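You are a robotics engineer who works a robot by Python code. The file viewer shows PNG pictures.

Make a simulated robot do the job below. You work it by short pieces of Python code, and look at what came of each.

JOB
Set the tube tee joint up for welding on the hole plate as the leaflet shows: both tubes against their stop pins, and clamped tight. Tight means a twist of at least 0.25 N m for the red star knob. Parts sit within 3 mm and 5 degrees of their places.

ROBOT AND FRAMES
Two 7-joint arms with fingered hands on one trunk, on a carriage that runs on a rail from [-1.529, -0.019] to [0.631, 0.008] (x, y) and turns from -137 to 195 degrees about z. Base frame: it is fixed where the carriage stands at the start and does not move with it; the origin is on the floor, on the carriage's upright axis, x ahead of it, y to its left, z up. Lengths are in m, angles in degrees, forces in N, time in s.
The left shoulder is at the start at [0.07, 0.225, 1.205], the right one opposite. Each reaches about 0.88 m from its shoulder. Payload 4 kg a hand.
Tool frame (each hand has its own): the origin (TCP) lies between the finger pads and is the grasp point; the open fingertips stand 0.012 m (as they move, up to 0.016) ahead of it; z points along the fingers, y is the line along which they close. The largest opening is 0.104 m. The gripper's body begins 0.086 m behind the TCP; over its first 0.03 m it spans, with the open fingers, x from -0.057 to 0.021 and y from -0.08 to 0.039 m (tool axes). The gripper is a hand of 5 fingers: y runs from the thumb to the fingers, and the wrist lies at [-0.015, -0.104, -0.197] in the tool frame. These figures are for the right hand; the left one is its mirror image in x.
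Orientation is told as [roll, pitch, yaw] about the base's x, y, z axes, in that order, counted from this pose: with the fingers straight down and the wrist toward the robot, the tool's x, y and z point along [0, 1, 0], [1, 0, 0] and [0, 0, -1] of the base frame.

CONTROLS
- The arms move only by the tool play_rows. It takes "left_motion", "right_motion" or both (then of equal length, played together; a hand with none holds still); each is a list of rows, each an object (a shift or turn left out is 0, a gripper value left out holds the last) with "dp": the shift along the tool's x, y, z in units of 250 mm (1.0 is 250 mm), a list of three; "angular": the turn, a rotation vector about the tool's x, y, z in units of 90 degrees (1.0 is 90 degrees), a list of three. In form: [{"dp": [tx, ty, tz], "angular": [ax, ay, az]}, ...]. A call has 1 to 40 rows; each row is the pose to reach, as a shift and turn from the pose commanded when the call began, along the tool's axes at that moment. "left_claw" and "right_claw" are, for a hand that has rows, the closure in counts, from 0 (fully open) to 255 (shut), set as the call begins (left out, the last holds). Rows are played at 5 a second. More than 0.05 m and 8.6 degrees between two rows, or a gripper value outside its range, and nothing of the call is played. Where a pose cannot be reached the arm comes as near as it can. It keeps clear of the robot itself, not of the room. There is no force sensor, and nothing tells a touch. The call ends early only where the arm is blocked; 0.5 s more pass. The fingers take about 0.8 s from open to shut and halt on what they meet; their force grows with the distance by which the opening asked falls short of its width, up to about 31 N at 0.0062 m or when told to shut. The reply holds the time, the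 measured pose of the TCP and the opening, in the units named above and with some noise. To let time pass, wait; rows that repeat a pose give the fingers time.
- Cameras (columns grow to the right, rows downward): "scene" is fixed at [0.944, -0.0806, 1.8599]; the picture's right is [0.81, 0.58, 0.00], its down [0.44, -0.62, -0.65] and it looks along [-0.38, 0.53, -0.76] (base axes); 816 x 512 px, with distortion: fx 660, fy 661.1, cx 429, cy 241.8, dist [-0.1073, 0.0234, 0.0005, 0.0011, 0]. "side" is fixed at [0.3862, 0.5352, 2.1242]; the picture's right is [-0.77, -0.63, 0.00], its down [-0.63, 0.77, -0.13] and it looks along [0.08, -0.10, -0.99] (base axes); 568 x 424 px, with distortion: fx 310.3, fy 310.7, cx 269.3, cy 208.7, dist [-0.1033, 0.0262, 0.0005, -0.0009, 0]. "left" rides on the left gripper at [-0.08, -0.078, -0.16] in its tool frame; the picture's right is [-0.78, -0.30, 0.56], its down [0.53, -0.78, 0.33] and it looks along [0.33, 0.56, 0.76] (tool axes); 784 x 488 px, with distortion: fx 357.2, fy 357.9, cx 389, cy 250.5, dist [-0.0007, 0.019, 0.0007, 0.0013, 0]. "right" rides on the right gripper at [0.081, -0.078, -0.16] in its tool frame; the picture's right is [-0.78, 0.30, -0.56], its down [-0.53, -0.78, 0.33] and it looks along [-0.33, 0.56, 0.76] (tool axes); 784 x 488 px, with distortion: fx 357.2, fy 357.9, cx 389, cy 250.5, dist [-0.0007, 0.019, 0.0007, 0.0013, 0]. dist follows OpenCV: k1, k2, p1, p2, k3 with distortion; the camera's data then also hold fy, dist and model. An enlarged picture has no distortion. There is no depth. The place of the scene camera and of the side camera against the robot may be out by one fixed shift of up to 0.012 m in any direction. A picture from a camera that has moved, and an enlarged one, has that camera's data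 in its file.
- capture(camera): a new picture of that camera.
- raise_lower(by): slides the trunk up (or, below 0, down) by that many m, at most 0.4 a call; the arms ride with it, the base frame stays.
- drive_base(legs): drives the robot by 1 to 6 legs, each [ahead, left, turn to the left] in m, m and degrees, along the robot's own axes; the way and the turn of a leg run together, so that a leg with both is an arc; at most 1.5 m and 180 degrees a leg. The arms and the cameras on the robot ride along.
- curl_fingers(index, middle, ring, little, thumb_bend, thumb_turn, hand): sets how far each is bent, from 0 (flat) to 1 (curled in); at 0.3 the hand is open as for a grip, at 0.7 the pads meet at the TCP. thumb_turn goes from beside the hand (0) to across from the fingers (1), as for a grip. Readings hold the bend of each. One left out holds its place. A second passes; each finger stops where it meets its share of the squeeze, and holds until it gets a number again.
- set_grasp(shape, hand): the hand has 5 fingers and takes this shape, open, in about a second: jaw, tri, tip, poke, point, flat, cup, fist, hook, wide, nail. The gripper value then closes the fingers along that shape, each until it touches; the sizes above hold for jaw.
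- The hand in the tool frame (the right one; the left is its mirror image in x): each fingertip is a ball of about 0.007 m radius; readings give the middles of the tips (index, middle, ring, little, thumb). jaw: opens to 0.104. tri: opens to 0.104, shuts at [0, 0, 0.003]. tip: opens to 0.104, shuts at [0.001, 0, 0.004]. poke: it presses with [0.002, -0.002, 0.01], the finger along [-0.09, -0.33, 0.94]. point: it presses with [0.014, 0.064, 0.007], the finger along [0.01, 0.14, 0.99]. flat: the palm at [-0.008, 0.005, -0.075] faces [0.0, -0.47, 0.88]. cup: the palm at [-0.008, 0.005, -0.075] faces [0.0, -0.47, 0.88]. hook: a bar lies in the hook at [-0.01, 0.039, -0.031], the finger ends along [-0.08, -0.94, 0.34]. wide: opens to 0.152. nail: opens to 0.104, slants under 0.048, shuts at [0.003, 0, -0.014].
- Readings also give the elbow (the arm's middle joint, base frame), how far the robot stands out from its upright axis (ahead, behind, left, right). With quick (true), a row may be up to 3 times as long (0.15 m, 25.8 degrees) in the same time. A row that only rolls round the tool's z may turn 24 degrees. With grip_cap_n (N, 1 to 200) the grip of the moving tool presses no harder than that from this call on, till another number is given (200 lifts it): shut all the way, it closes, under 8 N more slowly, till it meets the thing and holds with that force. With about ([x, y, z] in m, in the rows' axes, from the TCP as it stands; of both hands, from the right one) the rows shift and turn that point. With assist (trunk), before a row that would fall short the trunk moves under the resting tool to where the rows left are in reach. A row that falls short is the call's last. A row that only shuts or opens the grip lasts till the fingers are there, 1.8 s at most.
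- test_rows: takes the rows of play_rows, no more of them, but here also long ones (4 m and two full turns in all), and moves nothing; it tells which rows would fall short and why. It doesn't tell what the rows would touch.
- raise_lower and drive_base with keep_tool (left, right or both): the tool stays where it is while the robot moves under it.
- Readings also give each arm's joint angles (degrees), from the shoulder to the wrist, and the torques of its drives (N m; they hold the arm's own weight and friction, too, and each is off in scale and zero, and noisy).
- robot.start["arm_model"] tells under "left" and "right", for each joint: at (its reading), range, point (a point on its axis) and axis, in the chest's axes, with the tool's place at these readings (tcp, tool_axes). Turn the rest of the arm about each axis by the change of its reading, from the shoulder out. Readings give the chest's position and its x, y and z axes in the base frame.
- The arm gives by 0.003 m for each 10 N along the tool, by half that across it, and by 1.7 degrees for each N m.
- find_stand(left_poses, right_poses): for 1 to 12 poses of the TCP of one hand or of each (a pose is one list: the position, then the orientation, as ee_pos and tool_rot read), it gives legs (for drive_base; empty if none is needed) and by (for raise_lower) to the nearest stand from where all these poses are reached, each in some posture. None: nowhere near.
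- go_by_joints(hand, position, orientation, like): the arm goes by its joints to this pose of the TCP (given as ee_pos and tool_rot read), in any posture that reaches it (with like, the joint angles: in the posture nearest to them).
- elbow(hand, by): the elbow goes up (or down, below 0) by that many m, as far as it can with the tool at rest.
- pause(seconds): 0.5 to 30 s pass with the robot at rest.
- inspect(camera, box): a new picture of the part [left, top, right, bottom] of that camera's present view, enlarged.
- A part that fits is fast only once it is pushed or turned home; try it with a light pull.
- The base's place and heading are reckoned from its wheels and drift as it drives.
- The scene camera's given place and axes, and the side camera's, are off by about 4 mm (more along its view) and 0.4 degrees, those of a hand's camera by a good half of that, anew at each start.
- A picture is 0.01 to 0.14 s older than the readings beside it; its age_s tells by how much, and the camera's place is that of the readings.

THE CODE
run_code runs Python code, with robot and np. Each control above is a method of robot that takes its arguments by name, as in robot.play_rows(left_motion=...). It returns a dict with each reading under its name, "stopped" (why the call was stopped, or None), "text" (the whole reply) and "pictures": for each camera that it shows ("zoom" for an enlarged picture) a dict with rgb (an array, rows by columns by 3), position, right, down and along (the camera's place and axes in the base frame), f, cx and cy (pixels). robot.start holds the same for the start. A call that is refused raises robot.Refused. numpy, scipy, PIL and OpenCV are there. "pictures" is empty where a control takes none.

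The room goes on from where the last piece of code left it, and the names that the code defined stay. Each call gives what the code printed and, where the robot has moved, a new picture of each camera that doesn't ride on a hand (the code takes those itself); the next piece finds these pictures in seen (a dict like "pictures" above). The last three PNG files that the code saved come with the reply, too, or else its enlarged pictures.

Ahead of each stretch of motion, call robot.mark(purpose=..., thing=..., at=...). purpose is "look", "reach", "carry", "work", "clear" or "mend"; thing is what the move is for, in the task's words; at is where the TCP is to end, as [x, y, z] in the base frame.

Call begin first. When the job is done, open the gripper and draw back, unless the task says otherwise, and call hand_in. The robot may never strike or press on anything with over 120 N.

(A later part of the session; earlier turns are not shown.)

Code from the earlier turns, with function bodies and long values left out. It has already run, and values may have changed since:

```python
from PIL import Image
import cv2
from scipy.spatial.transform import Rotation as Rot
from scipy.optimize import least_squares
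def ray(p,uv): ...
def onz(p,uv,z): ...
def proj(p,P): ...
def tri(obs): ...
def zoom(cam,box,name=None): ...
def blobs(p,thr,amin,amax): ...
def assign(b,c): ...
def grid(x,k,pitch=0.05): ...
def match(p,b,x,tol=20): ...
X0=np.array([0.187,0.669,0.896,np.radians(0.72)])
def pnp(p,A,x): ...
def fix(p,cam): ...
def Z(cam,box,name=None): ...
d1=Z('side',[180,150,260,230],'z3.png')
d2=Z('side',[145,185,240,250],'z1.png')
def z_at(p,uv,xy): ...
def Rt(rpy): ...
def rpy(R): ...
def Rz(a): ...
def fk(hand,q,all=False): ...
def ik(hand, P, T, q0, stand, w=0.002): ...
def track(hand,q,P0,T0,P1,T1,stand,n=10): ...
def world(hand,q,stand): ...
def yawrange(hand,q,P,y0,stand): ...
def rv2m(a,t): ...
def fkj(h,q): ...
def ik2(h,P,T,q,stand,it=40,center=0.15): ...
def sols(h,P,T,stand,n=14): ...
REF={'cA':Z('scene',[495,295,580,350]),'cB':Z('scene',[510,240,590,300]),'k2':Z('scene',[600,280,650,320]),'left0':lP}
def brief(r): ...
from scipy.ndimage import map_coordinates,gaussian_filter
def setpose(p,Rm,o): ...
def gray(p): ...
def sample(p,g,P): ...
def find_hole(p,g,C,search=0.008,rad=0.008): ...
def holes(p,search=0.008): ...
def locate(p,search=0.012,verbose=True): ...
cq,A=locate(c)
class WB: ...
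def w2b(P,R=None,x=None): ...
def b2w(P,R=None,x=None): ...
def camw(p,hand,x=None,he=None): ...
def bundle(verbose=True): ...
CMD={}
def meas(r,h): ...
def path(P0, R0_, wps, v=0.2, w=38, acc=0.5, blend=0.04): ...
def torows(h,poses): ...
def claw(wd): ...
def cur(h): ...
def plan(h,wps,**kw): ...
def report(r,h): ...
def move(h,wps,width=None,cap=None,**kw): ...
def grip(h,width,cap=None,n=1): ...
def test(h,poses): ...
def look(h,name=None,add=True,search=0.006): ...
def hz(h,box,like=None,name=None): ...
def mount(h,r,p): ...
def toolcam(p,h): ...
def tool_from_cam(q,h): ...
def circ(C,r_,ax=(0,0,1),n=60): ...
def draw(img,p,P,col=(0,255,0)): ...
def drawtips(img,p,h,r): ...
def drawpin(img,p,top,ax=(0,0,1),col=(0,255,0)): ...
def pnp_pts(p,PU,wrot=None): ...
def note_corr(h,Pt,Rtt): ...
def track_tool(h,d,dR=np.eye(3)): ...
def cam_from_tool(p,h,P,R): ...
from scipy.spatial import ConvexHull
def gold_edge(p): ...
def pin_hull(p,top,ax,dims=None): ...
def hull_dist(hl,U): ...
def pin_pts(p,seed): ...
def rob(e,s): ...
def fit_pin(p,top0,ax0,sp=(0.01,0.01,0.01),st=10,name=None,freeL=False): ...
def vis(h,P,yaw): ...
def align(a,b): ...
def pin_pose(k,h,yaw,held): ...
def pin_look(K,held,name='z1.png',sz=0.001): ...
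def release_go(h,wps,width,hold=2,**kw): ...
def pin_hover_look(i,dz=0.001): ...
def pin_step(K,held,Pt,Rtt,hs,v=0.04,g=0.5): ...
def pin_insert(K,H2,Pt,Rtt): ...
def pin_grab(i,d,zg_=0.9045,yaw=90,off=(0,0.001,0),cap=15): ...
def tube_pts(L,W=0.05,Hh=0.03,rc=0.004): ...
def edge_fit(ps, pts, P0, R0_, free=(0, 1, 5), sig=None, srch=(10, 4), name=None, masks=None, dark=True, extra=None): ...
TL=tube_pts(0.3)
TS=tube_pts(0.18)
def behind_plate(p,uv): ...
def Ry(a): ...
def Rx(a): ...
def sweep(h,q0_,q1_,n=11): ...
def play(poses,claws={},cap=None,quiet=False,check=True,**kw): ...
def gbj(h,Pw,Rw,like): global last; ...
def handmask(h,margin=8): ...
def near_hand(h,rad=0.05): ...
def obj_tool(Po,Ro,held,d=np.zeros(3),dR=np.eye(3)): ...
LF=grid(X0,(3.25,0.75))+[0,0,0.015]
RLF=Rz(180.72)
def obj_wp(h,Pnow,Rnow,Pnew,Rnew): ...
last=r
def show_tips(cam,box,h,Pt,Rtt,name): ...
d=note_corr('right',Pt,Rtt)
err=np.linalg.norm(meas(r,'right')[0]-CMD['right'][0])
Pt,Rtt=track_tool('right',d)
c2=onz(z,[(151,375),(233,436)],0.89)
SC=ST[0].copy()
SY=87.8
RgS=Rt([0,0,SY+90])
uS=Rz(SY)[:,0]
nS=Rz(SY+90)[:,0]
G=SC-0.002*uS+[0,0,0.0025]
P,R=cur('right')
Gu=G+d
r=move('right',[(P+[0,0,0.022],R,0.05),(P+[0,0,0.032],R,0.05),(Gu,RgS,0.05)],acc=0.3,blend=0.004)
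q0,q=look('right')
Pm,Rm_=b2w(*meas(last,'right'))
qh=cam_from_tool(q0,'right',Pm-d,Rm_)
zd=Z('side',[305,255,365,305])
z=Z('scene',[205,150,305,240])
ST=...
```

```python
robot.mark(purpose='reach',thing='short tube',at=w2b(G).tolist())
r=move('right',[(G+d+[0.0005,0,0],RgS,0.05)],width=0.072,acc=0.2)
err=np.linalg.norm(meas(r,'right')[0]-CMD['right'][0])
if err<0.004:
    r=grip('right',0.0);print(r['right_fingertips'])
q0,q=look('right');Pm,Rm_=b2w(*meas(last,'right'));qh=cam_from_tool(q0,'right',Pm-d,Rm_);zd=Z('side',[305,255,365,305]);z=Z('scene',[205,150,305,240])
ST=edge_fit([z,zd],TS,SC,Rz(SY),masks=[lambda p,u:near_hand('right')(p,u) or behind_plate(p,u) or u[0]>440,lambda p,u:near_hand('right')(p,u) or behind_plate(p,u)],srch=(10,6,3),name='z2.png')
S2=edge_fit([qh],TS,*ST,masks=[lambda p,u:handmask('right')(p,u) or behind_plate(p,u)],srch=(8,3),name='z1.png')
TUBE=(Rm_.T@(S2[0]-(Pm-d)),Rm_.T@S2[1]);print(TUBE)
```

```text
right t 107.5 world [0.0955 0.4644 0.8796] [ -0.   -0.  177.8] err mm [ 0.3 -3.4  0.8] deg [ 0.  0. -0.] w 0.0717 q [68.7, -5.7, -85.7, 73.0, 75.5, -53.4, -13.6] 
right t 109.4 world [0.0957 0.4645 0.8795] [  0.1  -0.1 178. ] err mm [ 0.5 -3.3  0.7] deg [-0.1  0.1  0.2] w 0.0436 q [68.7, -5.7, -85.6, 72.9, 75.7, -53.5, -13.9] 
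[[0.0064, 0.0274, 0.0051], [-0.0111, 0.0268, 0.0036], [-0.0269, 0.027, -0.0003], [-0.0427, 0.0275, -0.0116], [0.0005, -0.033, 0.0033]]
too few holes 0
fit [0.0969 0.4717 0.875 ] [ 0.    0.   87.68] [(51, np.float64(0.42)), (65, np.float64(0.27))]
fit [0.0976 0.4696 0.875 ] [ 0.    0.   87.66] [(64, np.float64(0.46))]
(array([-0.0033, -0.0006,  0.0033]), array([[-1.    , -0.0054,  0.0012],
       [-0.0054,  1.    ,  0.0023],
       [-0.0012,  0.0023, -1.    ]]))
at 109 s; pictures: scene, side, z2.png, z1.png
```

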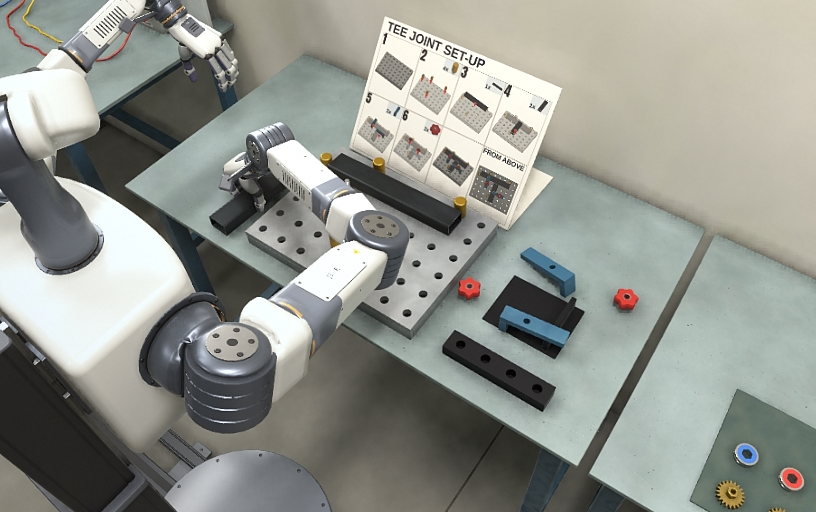

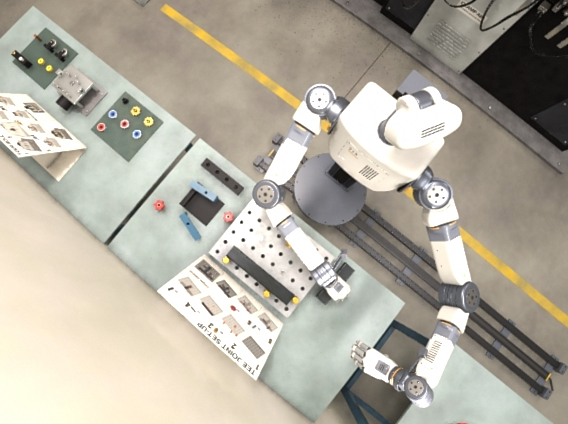

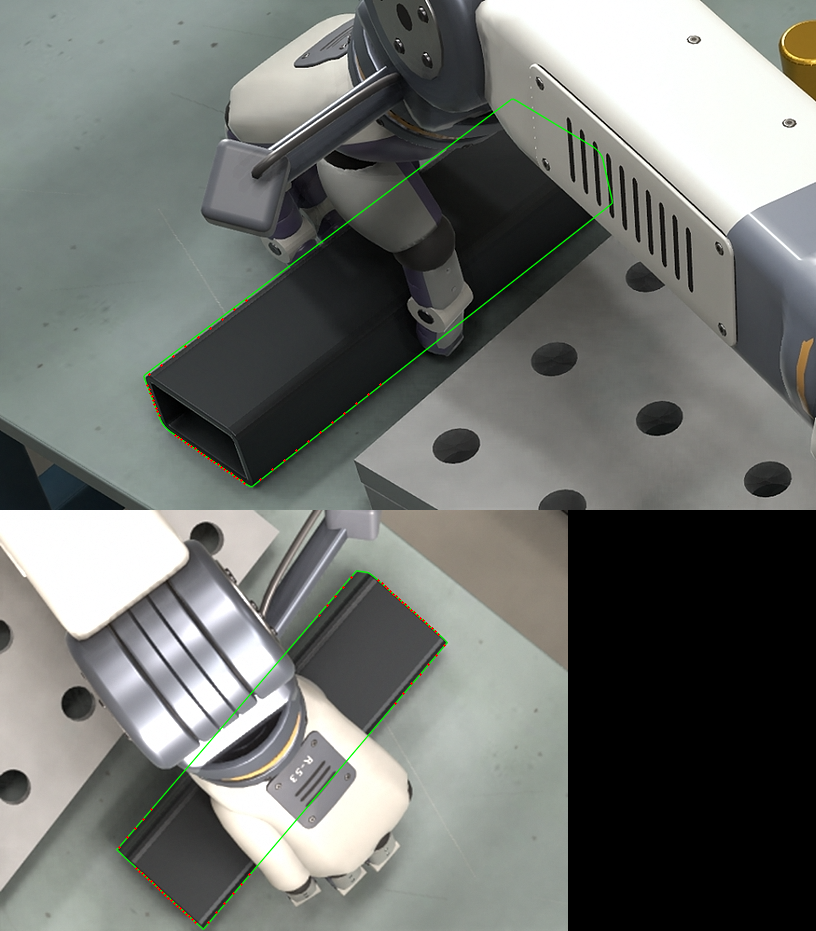

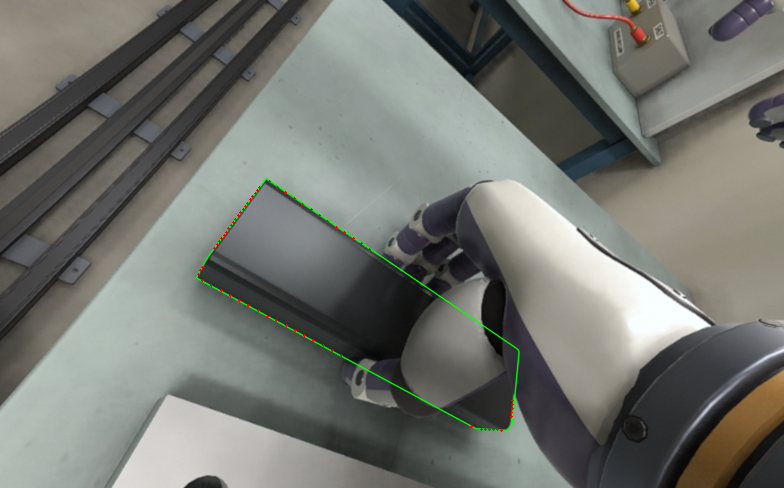

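```python
SF=grid(X0,(3.75,3.05))+[0,0,0.015];RSF=Rz(90.72);P,R=cur('right');dd=np.array([0,-0.001,0.001])
robot.mark(purpose='carry',thing='short tube',at=w2b(SF).tolist())
w=[(P+[-0.002,0,0.03],R,0.08),(P+[0,0,0.13],R),obj_tool(SF+[-0.01,-0.012,0.10],RSF,TUBE,dd),(*obj_tool(SF+[0.005,-0.008,0.052],RSF,TUBE,dd),0.08)]
r=move('right',w,v=0.17,acc=0.35,blend=0.04);print(r['right_fingertips'])
q0,q=look('right','z2.png');Pt,Rtt=tool_from_cam(q,'right');d=note_corr('right',Pt,Rtt)
zs=Z('scene',[310,150,430,270],'z3.png');zd=Z('side',[245,225,305,285])
ST=edge_fit([q,zs,zd],TS,Pt+Rtt@TUBE[0],Rtt@TUBE[1],free=range(6),sig=[5,5,2,1,4,4],masks=[handmask('right'),near_hand('right'),near_hand('right')],srch=(10,5,3),name='z1.png')
print('in tool',Rtt.T@(ST[0]-Pt),'rel',ST[0]-SF)
```

```text
right t 113.8 world [0.3808 0.5055 0.9682] [   0.1    0.  -178.9] err mm [-0.1 -1.1  0.9] deg [ 0.  -0.2  0. ] w 0.0425 q [74.6, 37.0, -76.8, 99.2, 98.8, -64.4, -35.6] 
[[0.0064, 0.0274, 0.0051], [-0.0107, 0.0282, 0.0032], [-0.027, 0.0277, -0.0003], [-0.0425, 0.0272, -0.0115], [0.0005, -0.0324, 0.0039]]
holes 10 rms px 0.07 r 0.00791 dpos [ 0.0008  0.0028 -0.0004] drot [ 0.34 -0.4  -0.02]
corr mm [-1.4 -2.8  0.2] deg [-0.33  0.52 -0.03]
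fit [0.3818 0.5132 0.9619] [-0.82  0.33 89.89] [(54, np.float64(0.9)), (45, np.float64(0.4)), (54, np.float64(0.39))]
in tool [-0.0038  0.0005  0.0051] rel [ 0.0054 -0.0056  0.0509]
at 114 s; pictures: scene, side, z2.png, z3.png, z1.png
```

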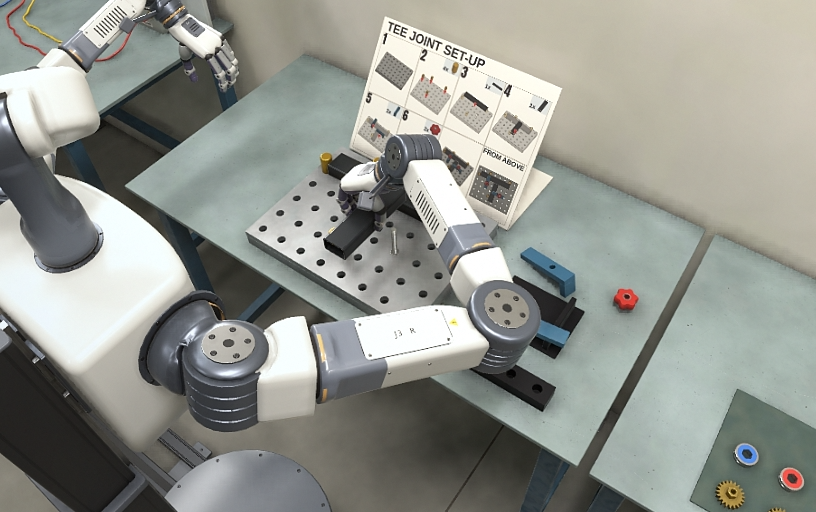

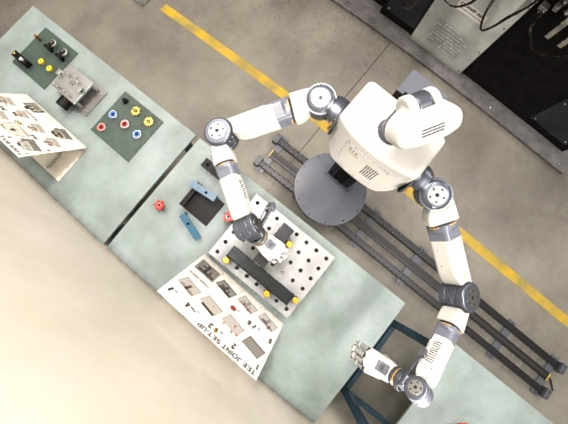

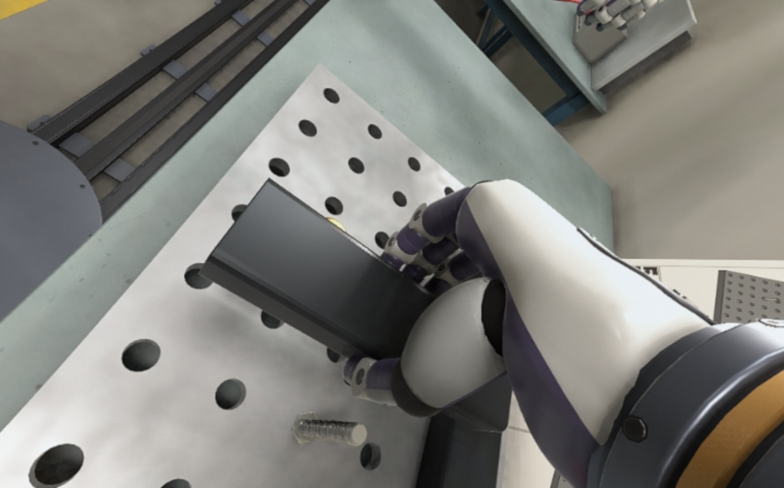

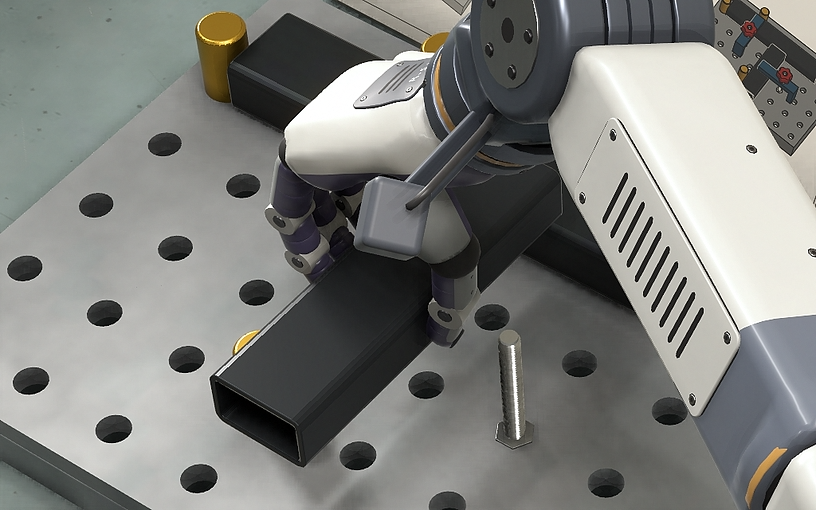

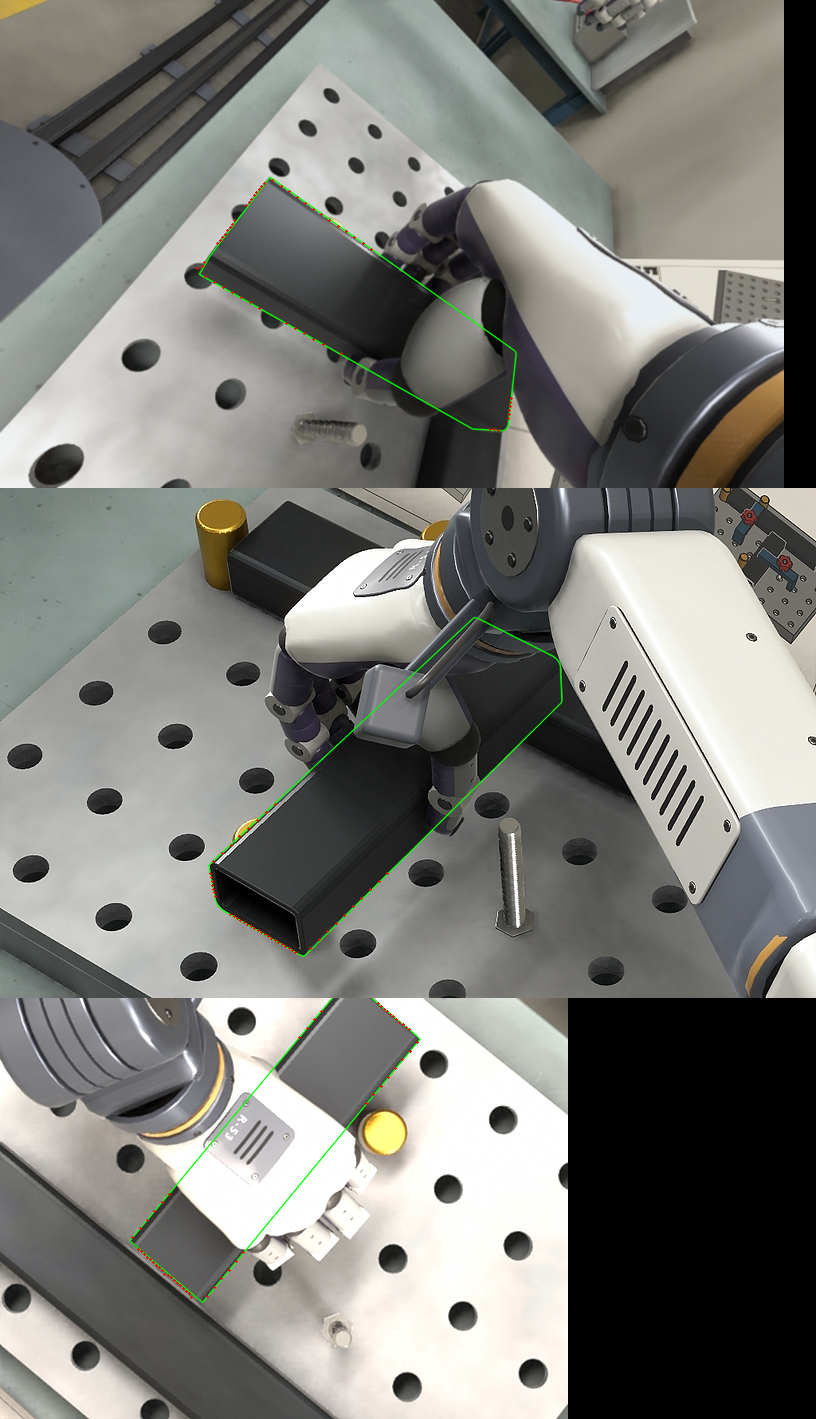

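```python
w=[(*obj_wp('right',*ST,SF+[0.004,-0.005,0.035],RSF),0.06),(*obj_wp('right',*ST,SF+[0.004,-0.005,-0.0003],RSF),0.05)]
r=move('right',w,acc=0.3,blend=0.01)
q0,q=look('right','z2.png');Pt,Rtt=tool_from_cam(q,'right');d=note_corr('right',Pt,Rtt)
zs=Z('scene',[310,160,430,280]);zd=Z('side',[245,220,305,285])
ST=edge_fit([q,zs,zd],TS,SF+[0.004,-0.005,0],RSF,free=(0,1,2,5),masks=[handmask('right'),near_hand('right'),near_hand('right')],srch=(8,4,3),name='z1.png')
print('in tool',Rtt.T@(ST[0]-Pt),'rel',ST[0]-SF)
```

```text
right t 115.4 world [0.379  0.5069 0.9164] [  -0.    -0.9 -178.1] err mm [-0.6 -0.3  0.3] deg [-0.2 -0.1  0. ] w 0.0425 q [70.3, 36.6, -79.1, 97.3, 97.0, -59.8, -40.1] 
holes 10 rms px 0.11 r 0.00792 dpos [0.001  0.0021 0.    ] drot [ 0.43 -0.49 -0.05]
corr mm [-0.4 -2.1  0.2] deg [-0.24  0.52 -0.03]
fit [0.38   0.5132 0.9114] [ 0.   0.  91.6] [(56, np.float64(0.53)), (39, np.float64(0.39)), (54, np.float64(0.48))]
in tool [-0.0038 -0.0001  0.0045] rel [ 0.0036 -0.0057  0.0004]
at 115 s; pictures: scene, side, z2.png, z1.png
```

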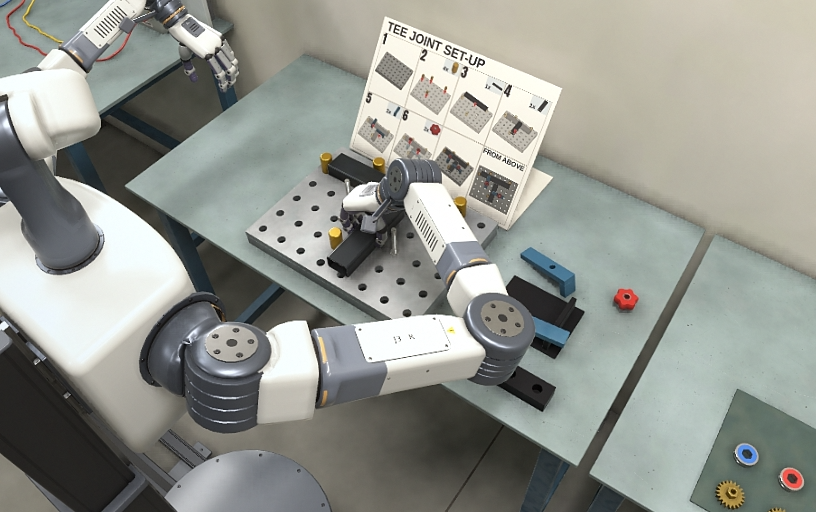

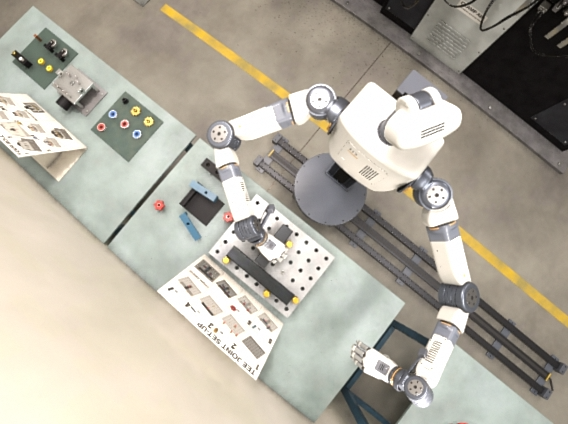

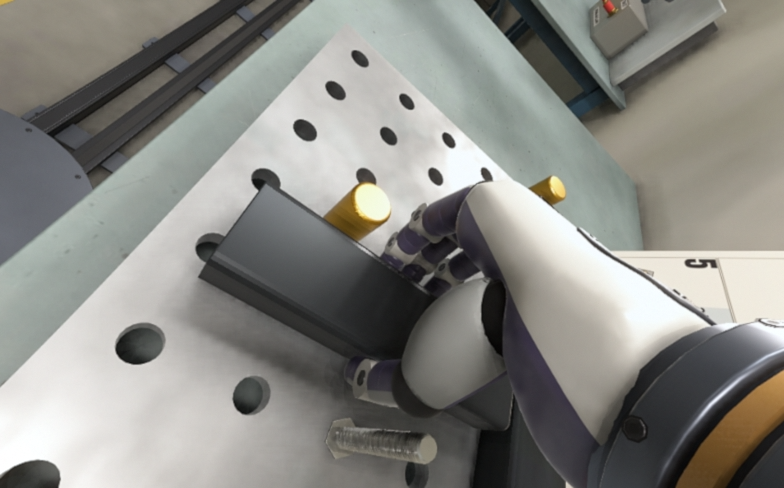

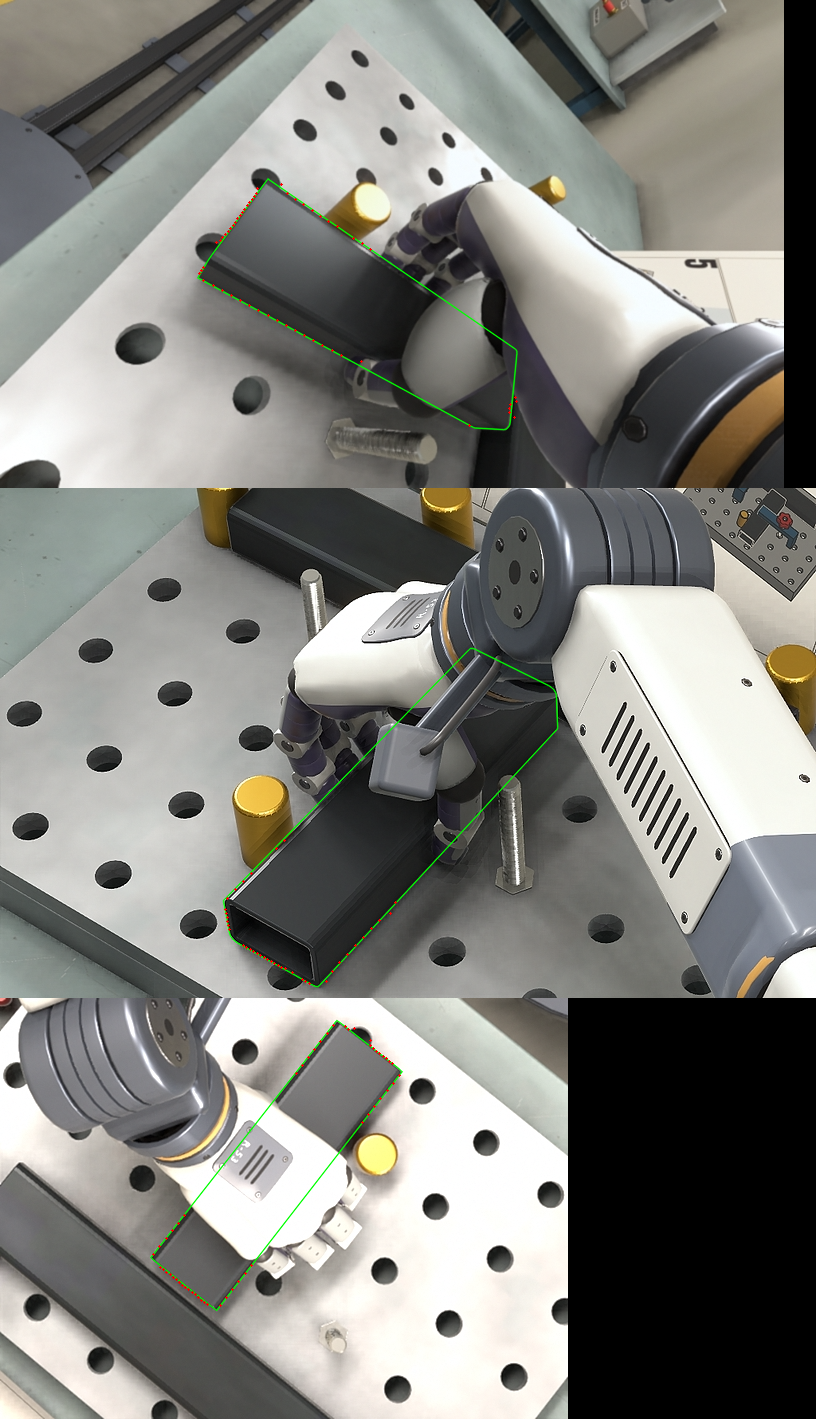

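```python
robot.mark(purpose='work',thing='short tube',at=w2b(cur('right')[0]+[-0.004,0.007,0]).tolist())
ST=(np.array([*ST[0][:2],SF[2]+0.0003]),Rz(91.6))
w=[(*obj_wp('right',*ST,SF+[-0.0003,-0.002,0.0],Rz(90.5)),0.012),(*obj_wp('right',*ST,SF+[-0.0008,0.0015,0.0],Rz(90.5)),0.01)]
r=move('right',w,acc=0.2,blend=0.001)
q0,q=look('right','z2.png');Pt,Rtt=tool_from_cam(q,'right');d=note_corr('right',Pt,Rtt)
zs=Z('scene',[310,160,430,280]);zd=Z('side',[245,220,305,285])
ST=edge_fit([q,zs,zd],TS,SF,RSF,free=(0,1,2,5),masks=[handmask('right'),near_hand('right'),near_hand('right')],srch=(5,3),name='z1.png')
print('in tool',Rtt.T@(ST[0]-Pt),'rel',ST[0]-SF)
```

```text
right t 116.6 world [0.3751 0.512  0.9156] [   0.1   -0.9 -179. ] err mm [-0.  -2.4 -0.1] deg [-0.3 -0.1  0.2] w 0.0423 q [70.4, 35.6, -79.0, 95.8, 96.9, -59.9, -39.7] 
holes 10 rms px 0.06 r 0.00791 dpos [ 0.0007  0.0009 -0.    ] drot [ 0.37 -0.45 -0.12]
corr mm [-0.8 -0.6 -0.2] deg [-0.12  0.52 -0.34]
fit [0.3758 0.5186 0.9108] [ 0.    0.   90.59] [(52, np.float64(0.46)), (43, np.float64(0.47)), (49, np.float64(0.37))]
in tool [-0.0036  0.      0.0051] rel [-0.0006 -0.0003 -0.0002]
at 117 s; pictures: scene, side, z2.png, z1.png
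```

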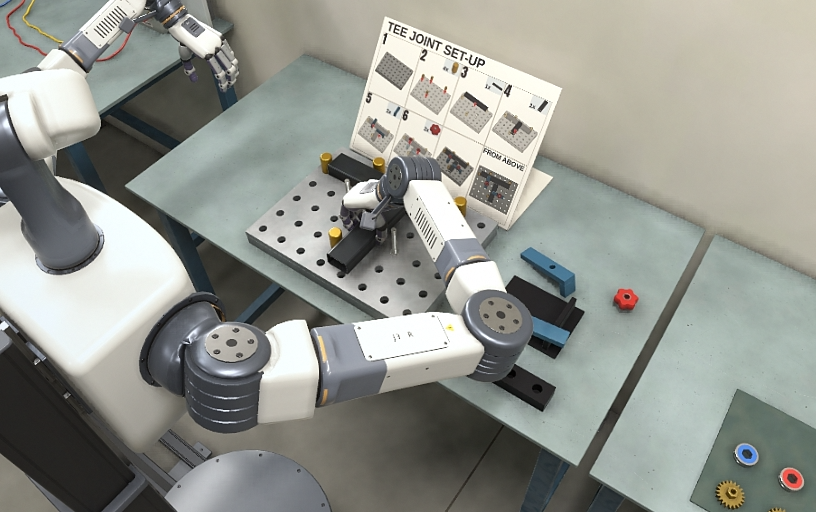

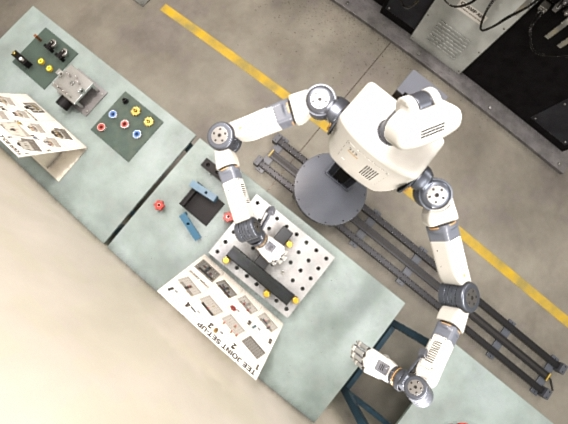

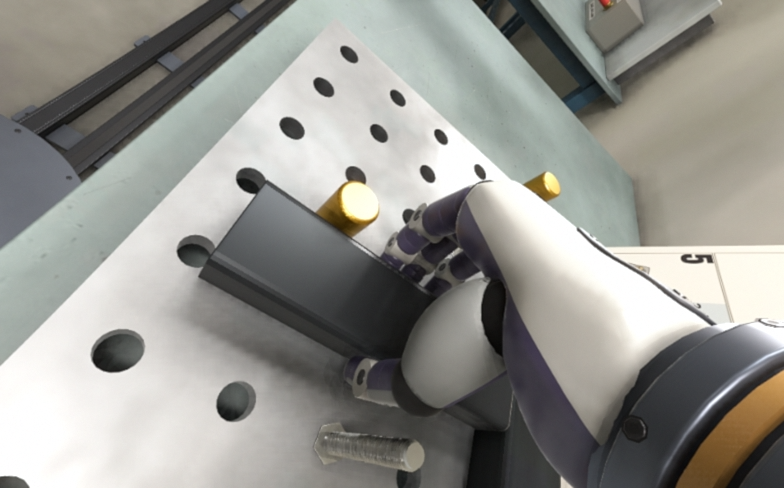

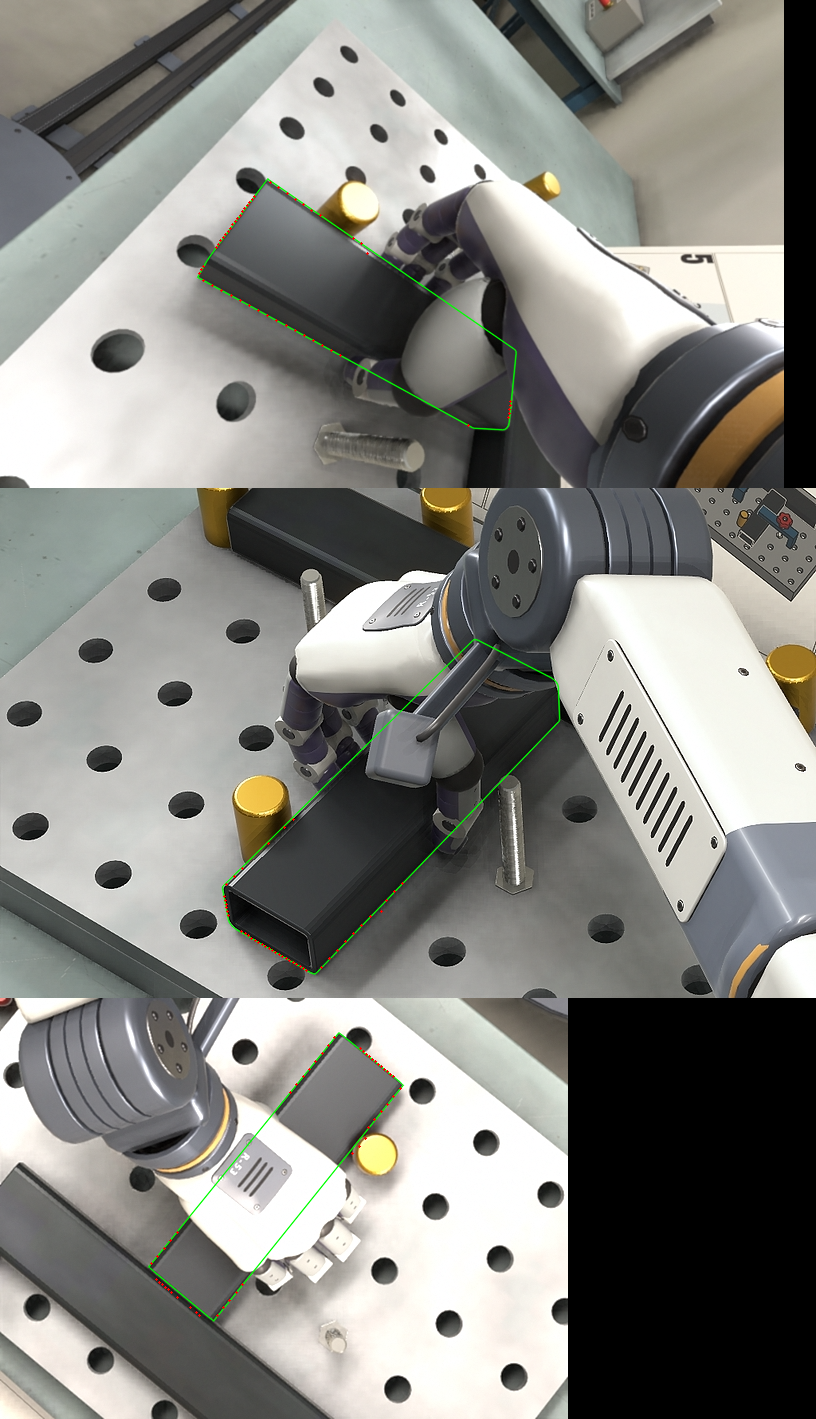

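```python
def box_edges(lo,hi):
    lo=np.array(lo,float);hi=np.array(hi,float);E=[]
    for a in range(3):
        b,c_=[i for i in range(3) if i!=a]
        for u in(lo[b],hi[b]):
            for v in(lo[c_],hi[c_]):
                p=np.zeros(3);p[b]=u;p[c_]=v;q_=p.copy();p[a]=lo[a];q_[a]=hi[a];E.append((p,q_))
    return E
def hit(o,X,lo,hi):
    dv=X-o;t1=(np.array(lo)+2e-4-o)/dv;t2=(np.array(hi)-2e-4-o)/dv
    tn=np.minimum(t1,t2).max();tf=np.maximum(t1,t2).min();return tn<tf and tn<1 and tf>0
CD=dict(h=0.045,n=0.075,w=0.014,t=0.012,hl=0.014,hh=0.030)
def clamp_boxes(D): # origin: hole centre on top face, x toward nose
    return [([-D['h'],-D['w'],-D['t']],[D['n'],D['w'],0]),([-D['h'],-D['w'],-D['t']-D['hh']],[-D['h']+D['hl'],D['w'],-D['t']])]
def clamp_model(D,o):
    B=clamp_boxes(D);S=[]
    for bi,(lo,hi) in enumerate(B):
        for a,b in box_edges(lo,hi):
            n=max(3,int(np.linalg.norm(b-a)/0.004))
            for s in (np.arange(n)+0.5)/n:S.append((a+(b-a)*s,(b-a)/np.linalg.norm(b-a)))
    for t in np.linspace(0,2*np.pi,24,endpoint=False):S.append((D.get('r',0.006)*np.array([np.cos(t),np.sin(t),0]),np.array([-np.sin(t),np.cos(t),0])))
    return S,B
def wire_fit(ps,P0,R0_,free=range(6),sig=None,srch=(10,4,2),masks=None,name=None,dims=(),model=clamp_model,D0=None,thr=3):
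    free=list(free);D0=dict(CD if D0 is None else D0);v=np.zeros(6+len(dims));idx=free+list(range(6,6+len(dims)))
    def pose(v):
        D=dict(D0)
        for i,k in enumerate(dims):D[k]=D0.get(k,0.006)+v[6+i]*1e-3
        return P0+v[:3]*1e-3,Rot.from_rotvec(np.radians(v[3:6])).as_matrix()@R0_,D
    S0,_=model(D0,None);X_0=np.array([s[0] for s in S0]);dX={}
    for k in dims:
        D=dict(D0);D[k]=D0.get(k,0.006)+1e-6;dX[k]=(np.array([s[0] for s in model(D,None)[0]])-X_0)/1e-6 if len(model(D,None)[0])==len(S0) else None
    T_=np.array([s[1] for s in S0])
    def pts(v):
        P,R,D=pose(v);X=X_0.copy()
        for i,k in enumerate(dims):X=X+dX[k]*v[6+i]*1e-3
        return X,P+X@R.T
    for s in srch:
        P,R,D=pose(v);B=model(D,None)[1];Xl,W=pts(v);M=[]
        for i,p in enumerate(ps):
            im=cv2.GaussianBlur(p['rgb'].astype(np.float32),(0,0),0.7);o=R.T@(p['position']-P);uv=proj(p,W);tv=proj(p,W+T_@R.T*1e-4)-uv;nv=np.c_[tv[:,1],-tv[:,0]];nv/=np.linalg.norm(nv,axis=1)[:,None]+1e-12;m=[]
            for j in range(len(W)):
                if any(hit(o,Xl[j],*b) for b in B):continue
                k=np.arange(-s-2,s+2.01,0.5);xy=uv[j]+k[:,None]*nv[j]
                if (xy<0).any() or (xy[:,0]>im.shape[1]-1).any() or (xy[:,1]>im.shape[0]-1).any():continue
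                if masks and masks[i] is not None and masks[i](p,uv[j]):continue
                pr=np.array([map_coordinates(im[...,c_],[xy[:,1],xy[:,0]],order=1) for c_ in range(3)]);gr=np.linalg.norm(np.gradient(pr,axis=1),axis=0);jj=(gr*np.exp(-(k/(1.5*s))**2))[3:-3].argmax()+3
                if gr[jj]<thr:continue
                w=gr[jj-2:jj+3];m.append((j,uv[j]+nv[j]*(k[jj-2:jj+3]@w/w.sum()),nv[j]))
            M.append((np.array([a[0] for a in m],int),np.array([a[1] for a in m]).reshape(-1,2),np.array([a[2] for a in m]).reshape(-1,2)))
        def res(v):
            W=pts(v)[1];return [((proj(p,W[J])-U)*N).sum(1) if len(J) else np.zeros(0) for p,(J,U,N) in zip(ps,M)]
        sg=np.r_[np.array(sig,float) if sig is not None else np.full(len(free),50.),np.full(len(dims),20.)]
        def f(u):
            vv=np.zeros(len(v));vv[idx]=u;return np.r_[rob(np.concatenate(res(vv)),0.7+s/6),u/sg]
        v[idx]=least_squares(f,v[idx],max_nfev=30).x
    P,R,D=pose(v);print('fit',P,Rot.from_matrix(R).as_euler('xyz',degrees=True).round(2),{k:round(float(D[k]),4) for k in dims},[(len(e),float(np.median(np.abs(e)).round(2)) if len(e) else 0) for e in res(v)])
    if name:
        ims=[];W=pts(v)[1]
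        for p,(J,U,N) in zip(ps,M):
            img=p['rgb'].copy()
            for u in U:cv2.circle(img,(int(round(u[0])),int(round(u[1]))),1,(255,0,0),-1)
            for u in (proj(p,W[J]) if len(J) else []):cv2.circle(img,(int(round(u[0])),int(round(u[1]))),1,(0,255,0),-1)
            ims.append(img)
        Wd=max(i.shape[1] for i in ims);Image.fromarray(np.concatenate([np.pad(i,((0,0),(0,Wd-i.shape[1]),(0,0))) for i in ims])).save(name)
    return (P,R,D) if dims else (P,R)
CD['r']=0.006
for k in('h','n','w','t','hl','hh'):CD[k]+=1e-5
A0=wire_fit([REF['cA'],d1,cq],np.array([0.7229,0.5281,0.9055]),Rz(11.5),dims=('h','n','w','t','hl','hh','r'),masks=[None,None,handmask('right')],name='z1.png')
B0=wire_fit([REF['cB'],d2],np.array([0.7004,0.666,0.8921]),Rz(162)@Ry(15.5),dims=('h','n','w','t','hl','hh','r'),name='z2.png')
```

```text
fit [0.723  0.5279 0.9057] [-0.26  0.11 11.65] {'h': 0.0448, 'n': 0.0751, 'w': 0.014, 't': 0.0116, 'hl': 0.0141, 'hh': 0.0295, 'r': 0.0059} [(169, 0.1), (186, 0.45), (167, 0.1)]
fit [0.7006 0.6664 0.8917] [ -0.15  15.63 162.34] {'h': 0.0451, 'n': 0.0747, 'w': 0.0139, 't': 0.0119, 'hl': 0.014, 'hh': 0.0309, 'r': 0.0058} [(185, 0.12), (185, 0.12)]
at 117 s; pictures: z1.png, z2.png
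```

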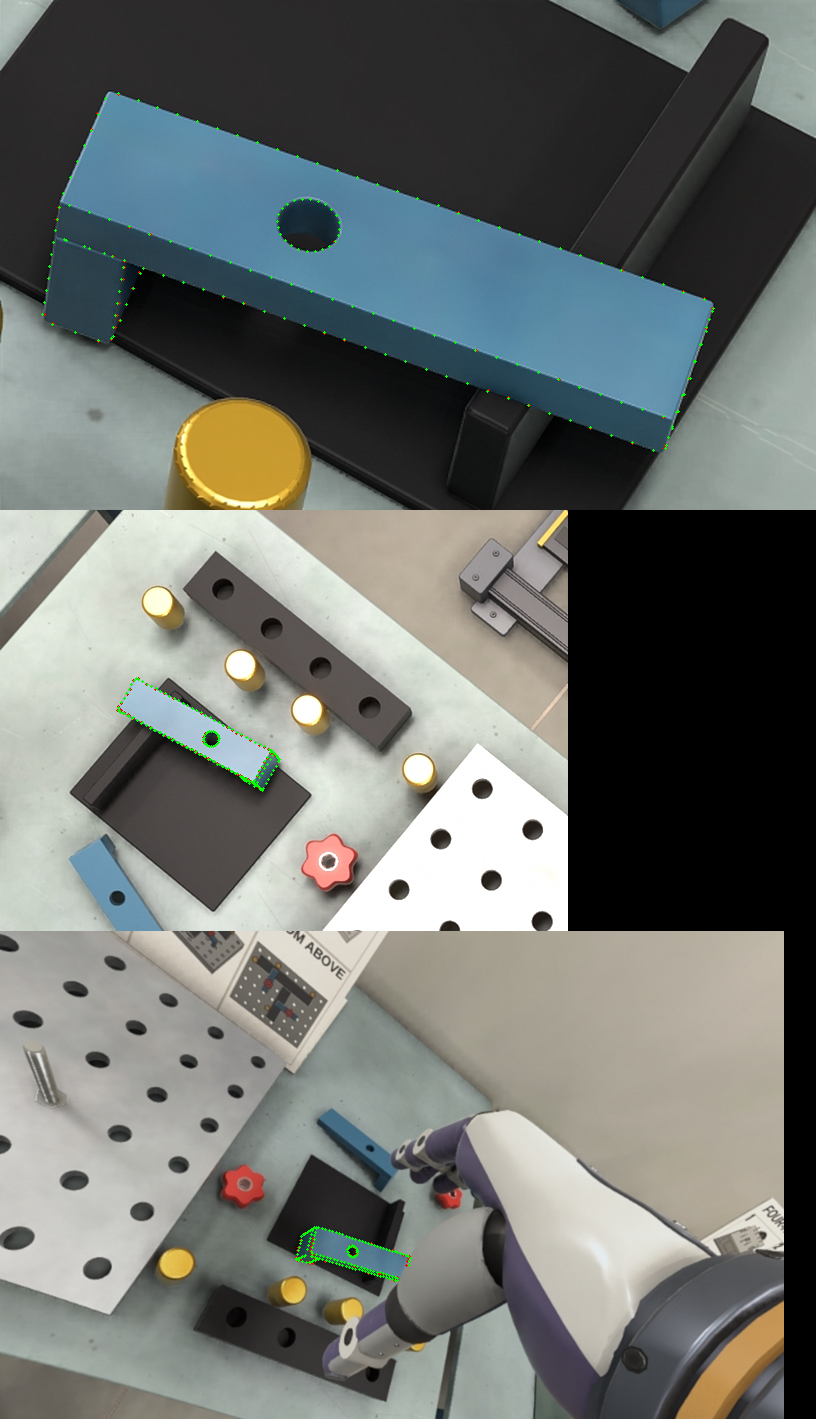

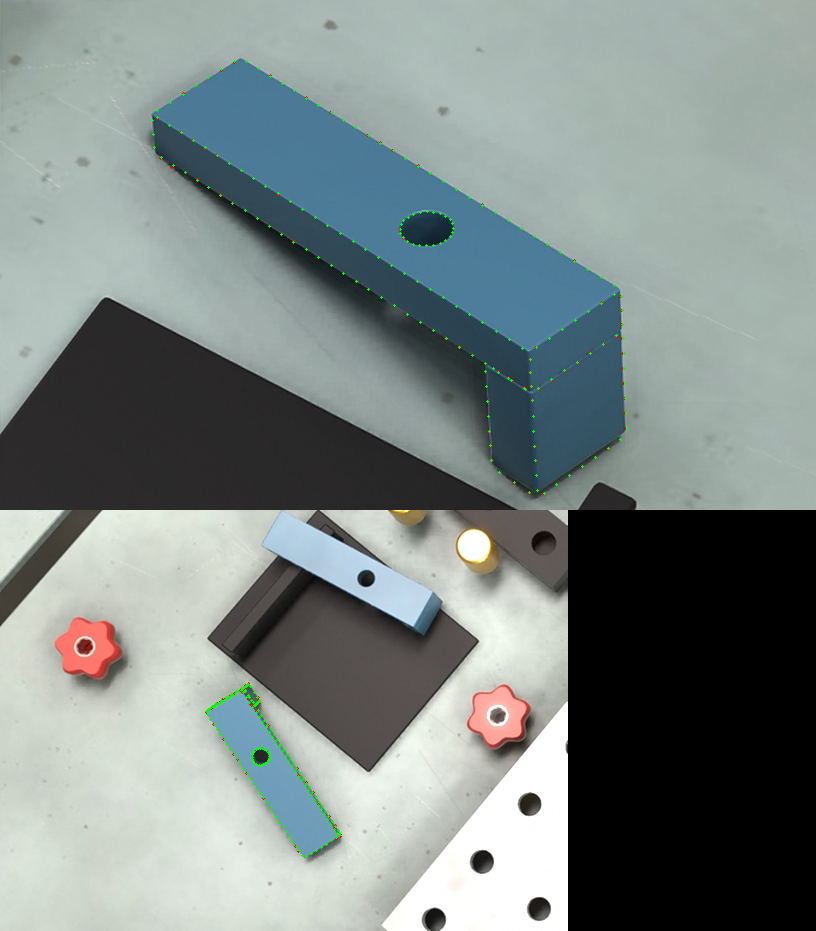

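```python
CD['r']=0.0059
P0,Rc=cur('right');RA=Rt([0,0,101.65]);GA=np.array([0.723,0.528,0.9057])+[0,0,-0.002];dd=np.array([0.001,-0.003,0])
robot.mark(purpose='reach',thing='clamp',at=w2b(GA).tolist())
r=release_go('right',[(P0+[0,-0.001,0.095],Rc,0.13),([0.47,0.515,1.02],165),(GA+dd+[-0.01,0,0.10],RA),(GA+dd+[0,0,0.035],RA,0.12)],0.06,blend=0.05)
q0,q=look('right','z2.png');Pt,Rtt=tool_from_cam(q,'right');d=note_corr('right',Pt,Rtt)
zd=Z('side',[175,165,235,215])
CA=wire_fit([q,zd],A0[0],A0[1],free=(0,1,5),masks=[handmask('right'),near_hand('right')],name='z3.png',srch=(8,4,2))
zs=Z('scene',[300,140,490,290]);zd=Z('side',[215,215,315,315])
def other(P,R,pts):
    def m(p,u):return hull_dist(ConvexHull(proj(p,P+pts@R.T)),np.array([u]))[0]<6
    return m
ST=edge_fit([zs,zd],TS,SF,RSF,masks=[other(LF,RLF,TL)]*2,srch=(5,3),name='z1.png');print('short rel',ST[0]-SF)
LT=edge_fit([zs,zd],TL,LF,RLF,masks=[other(SF,RSF,TS)]*2,srch=(5,3));print('long rel',LT[0]-LF)
```

```text
right t 122.3 world [0.725  0.5252 0.9385] [  0.1  -0.1 102.1] err mm [ 1.   0.2 -0.2] deg [0.  0.1 0.4] w 0.0604 q [65.1, 80.4, -75.7, 108.7, 70.0, -45.9, 21.3] 
holes 4 rms px 0.04 r 0.00802 dpos [-0.0015  0.0015 -0.0007] drot [0.2  0.   0.02]
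corr mm [ 1.2 -3.7  0.7] deg [-0.15 -0.09 -0.38]
fit [0.7241 0.5245 0.9057] [-0.26  0.11  6.4 ] {} [(128, 0.32), (71, 0.55)]
fit [0.3759 0.5192 0.911 ] [ 0.    0.   90.66] [(76, np.float64(0.36)), (64, np.float64(0.14))]
short rel [-0.0005  0.0004  0.    ]
fit [0.3495 0.6333 0.911 ] [   0.      0.   -179.26] [(87, np.float64(0.59)), (73, np.float64(0.53))]
long rel [-0.0005 -0.0002  0.    ]
at 122 s; pictures: scene, side, z2.png, z3.png, z1.png
```

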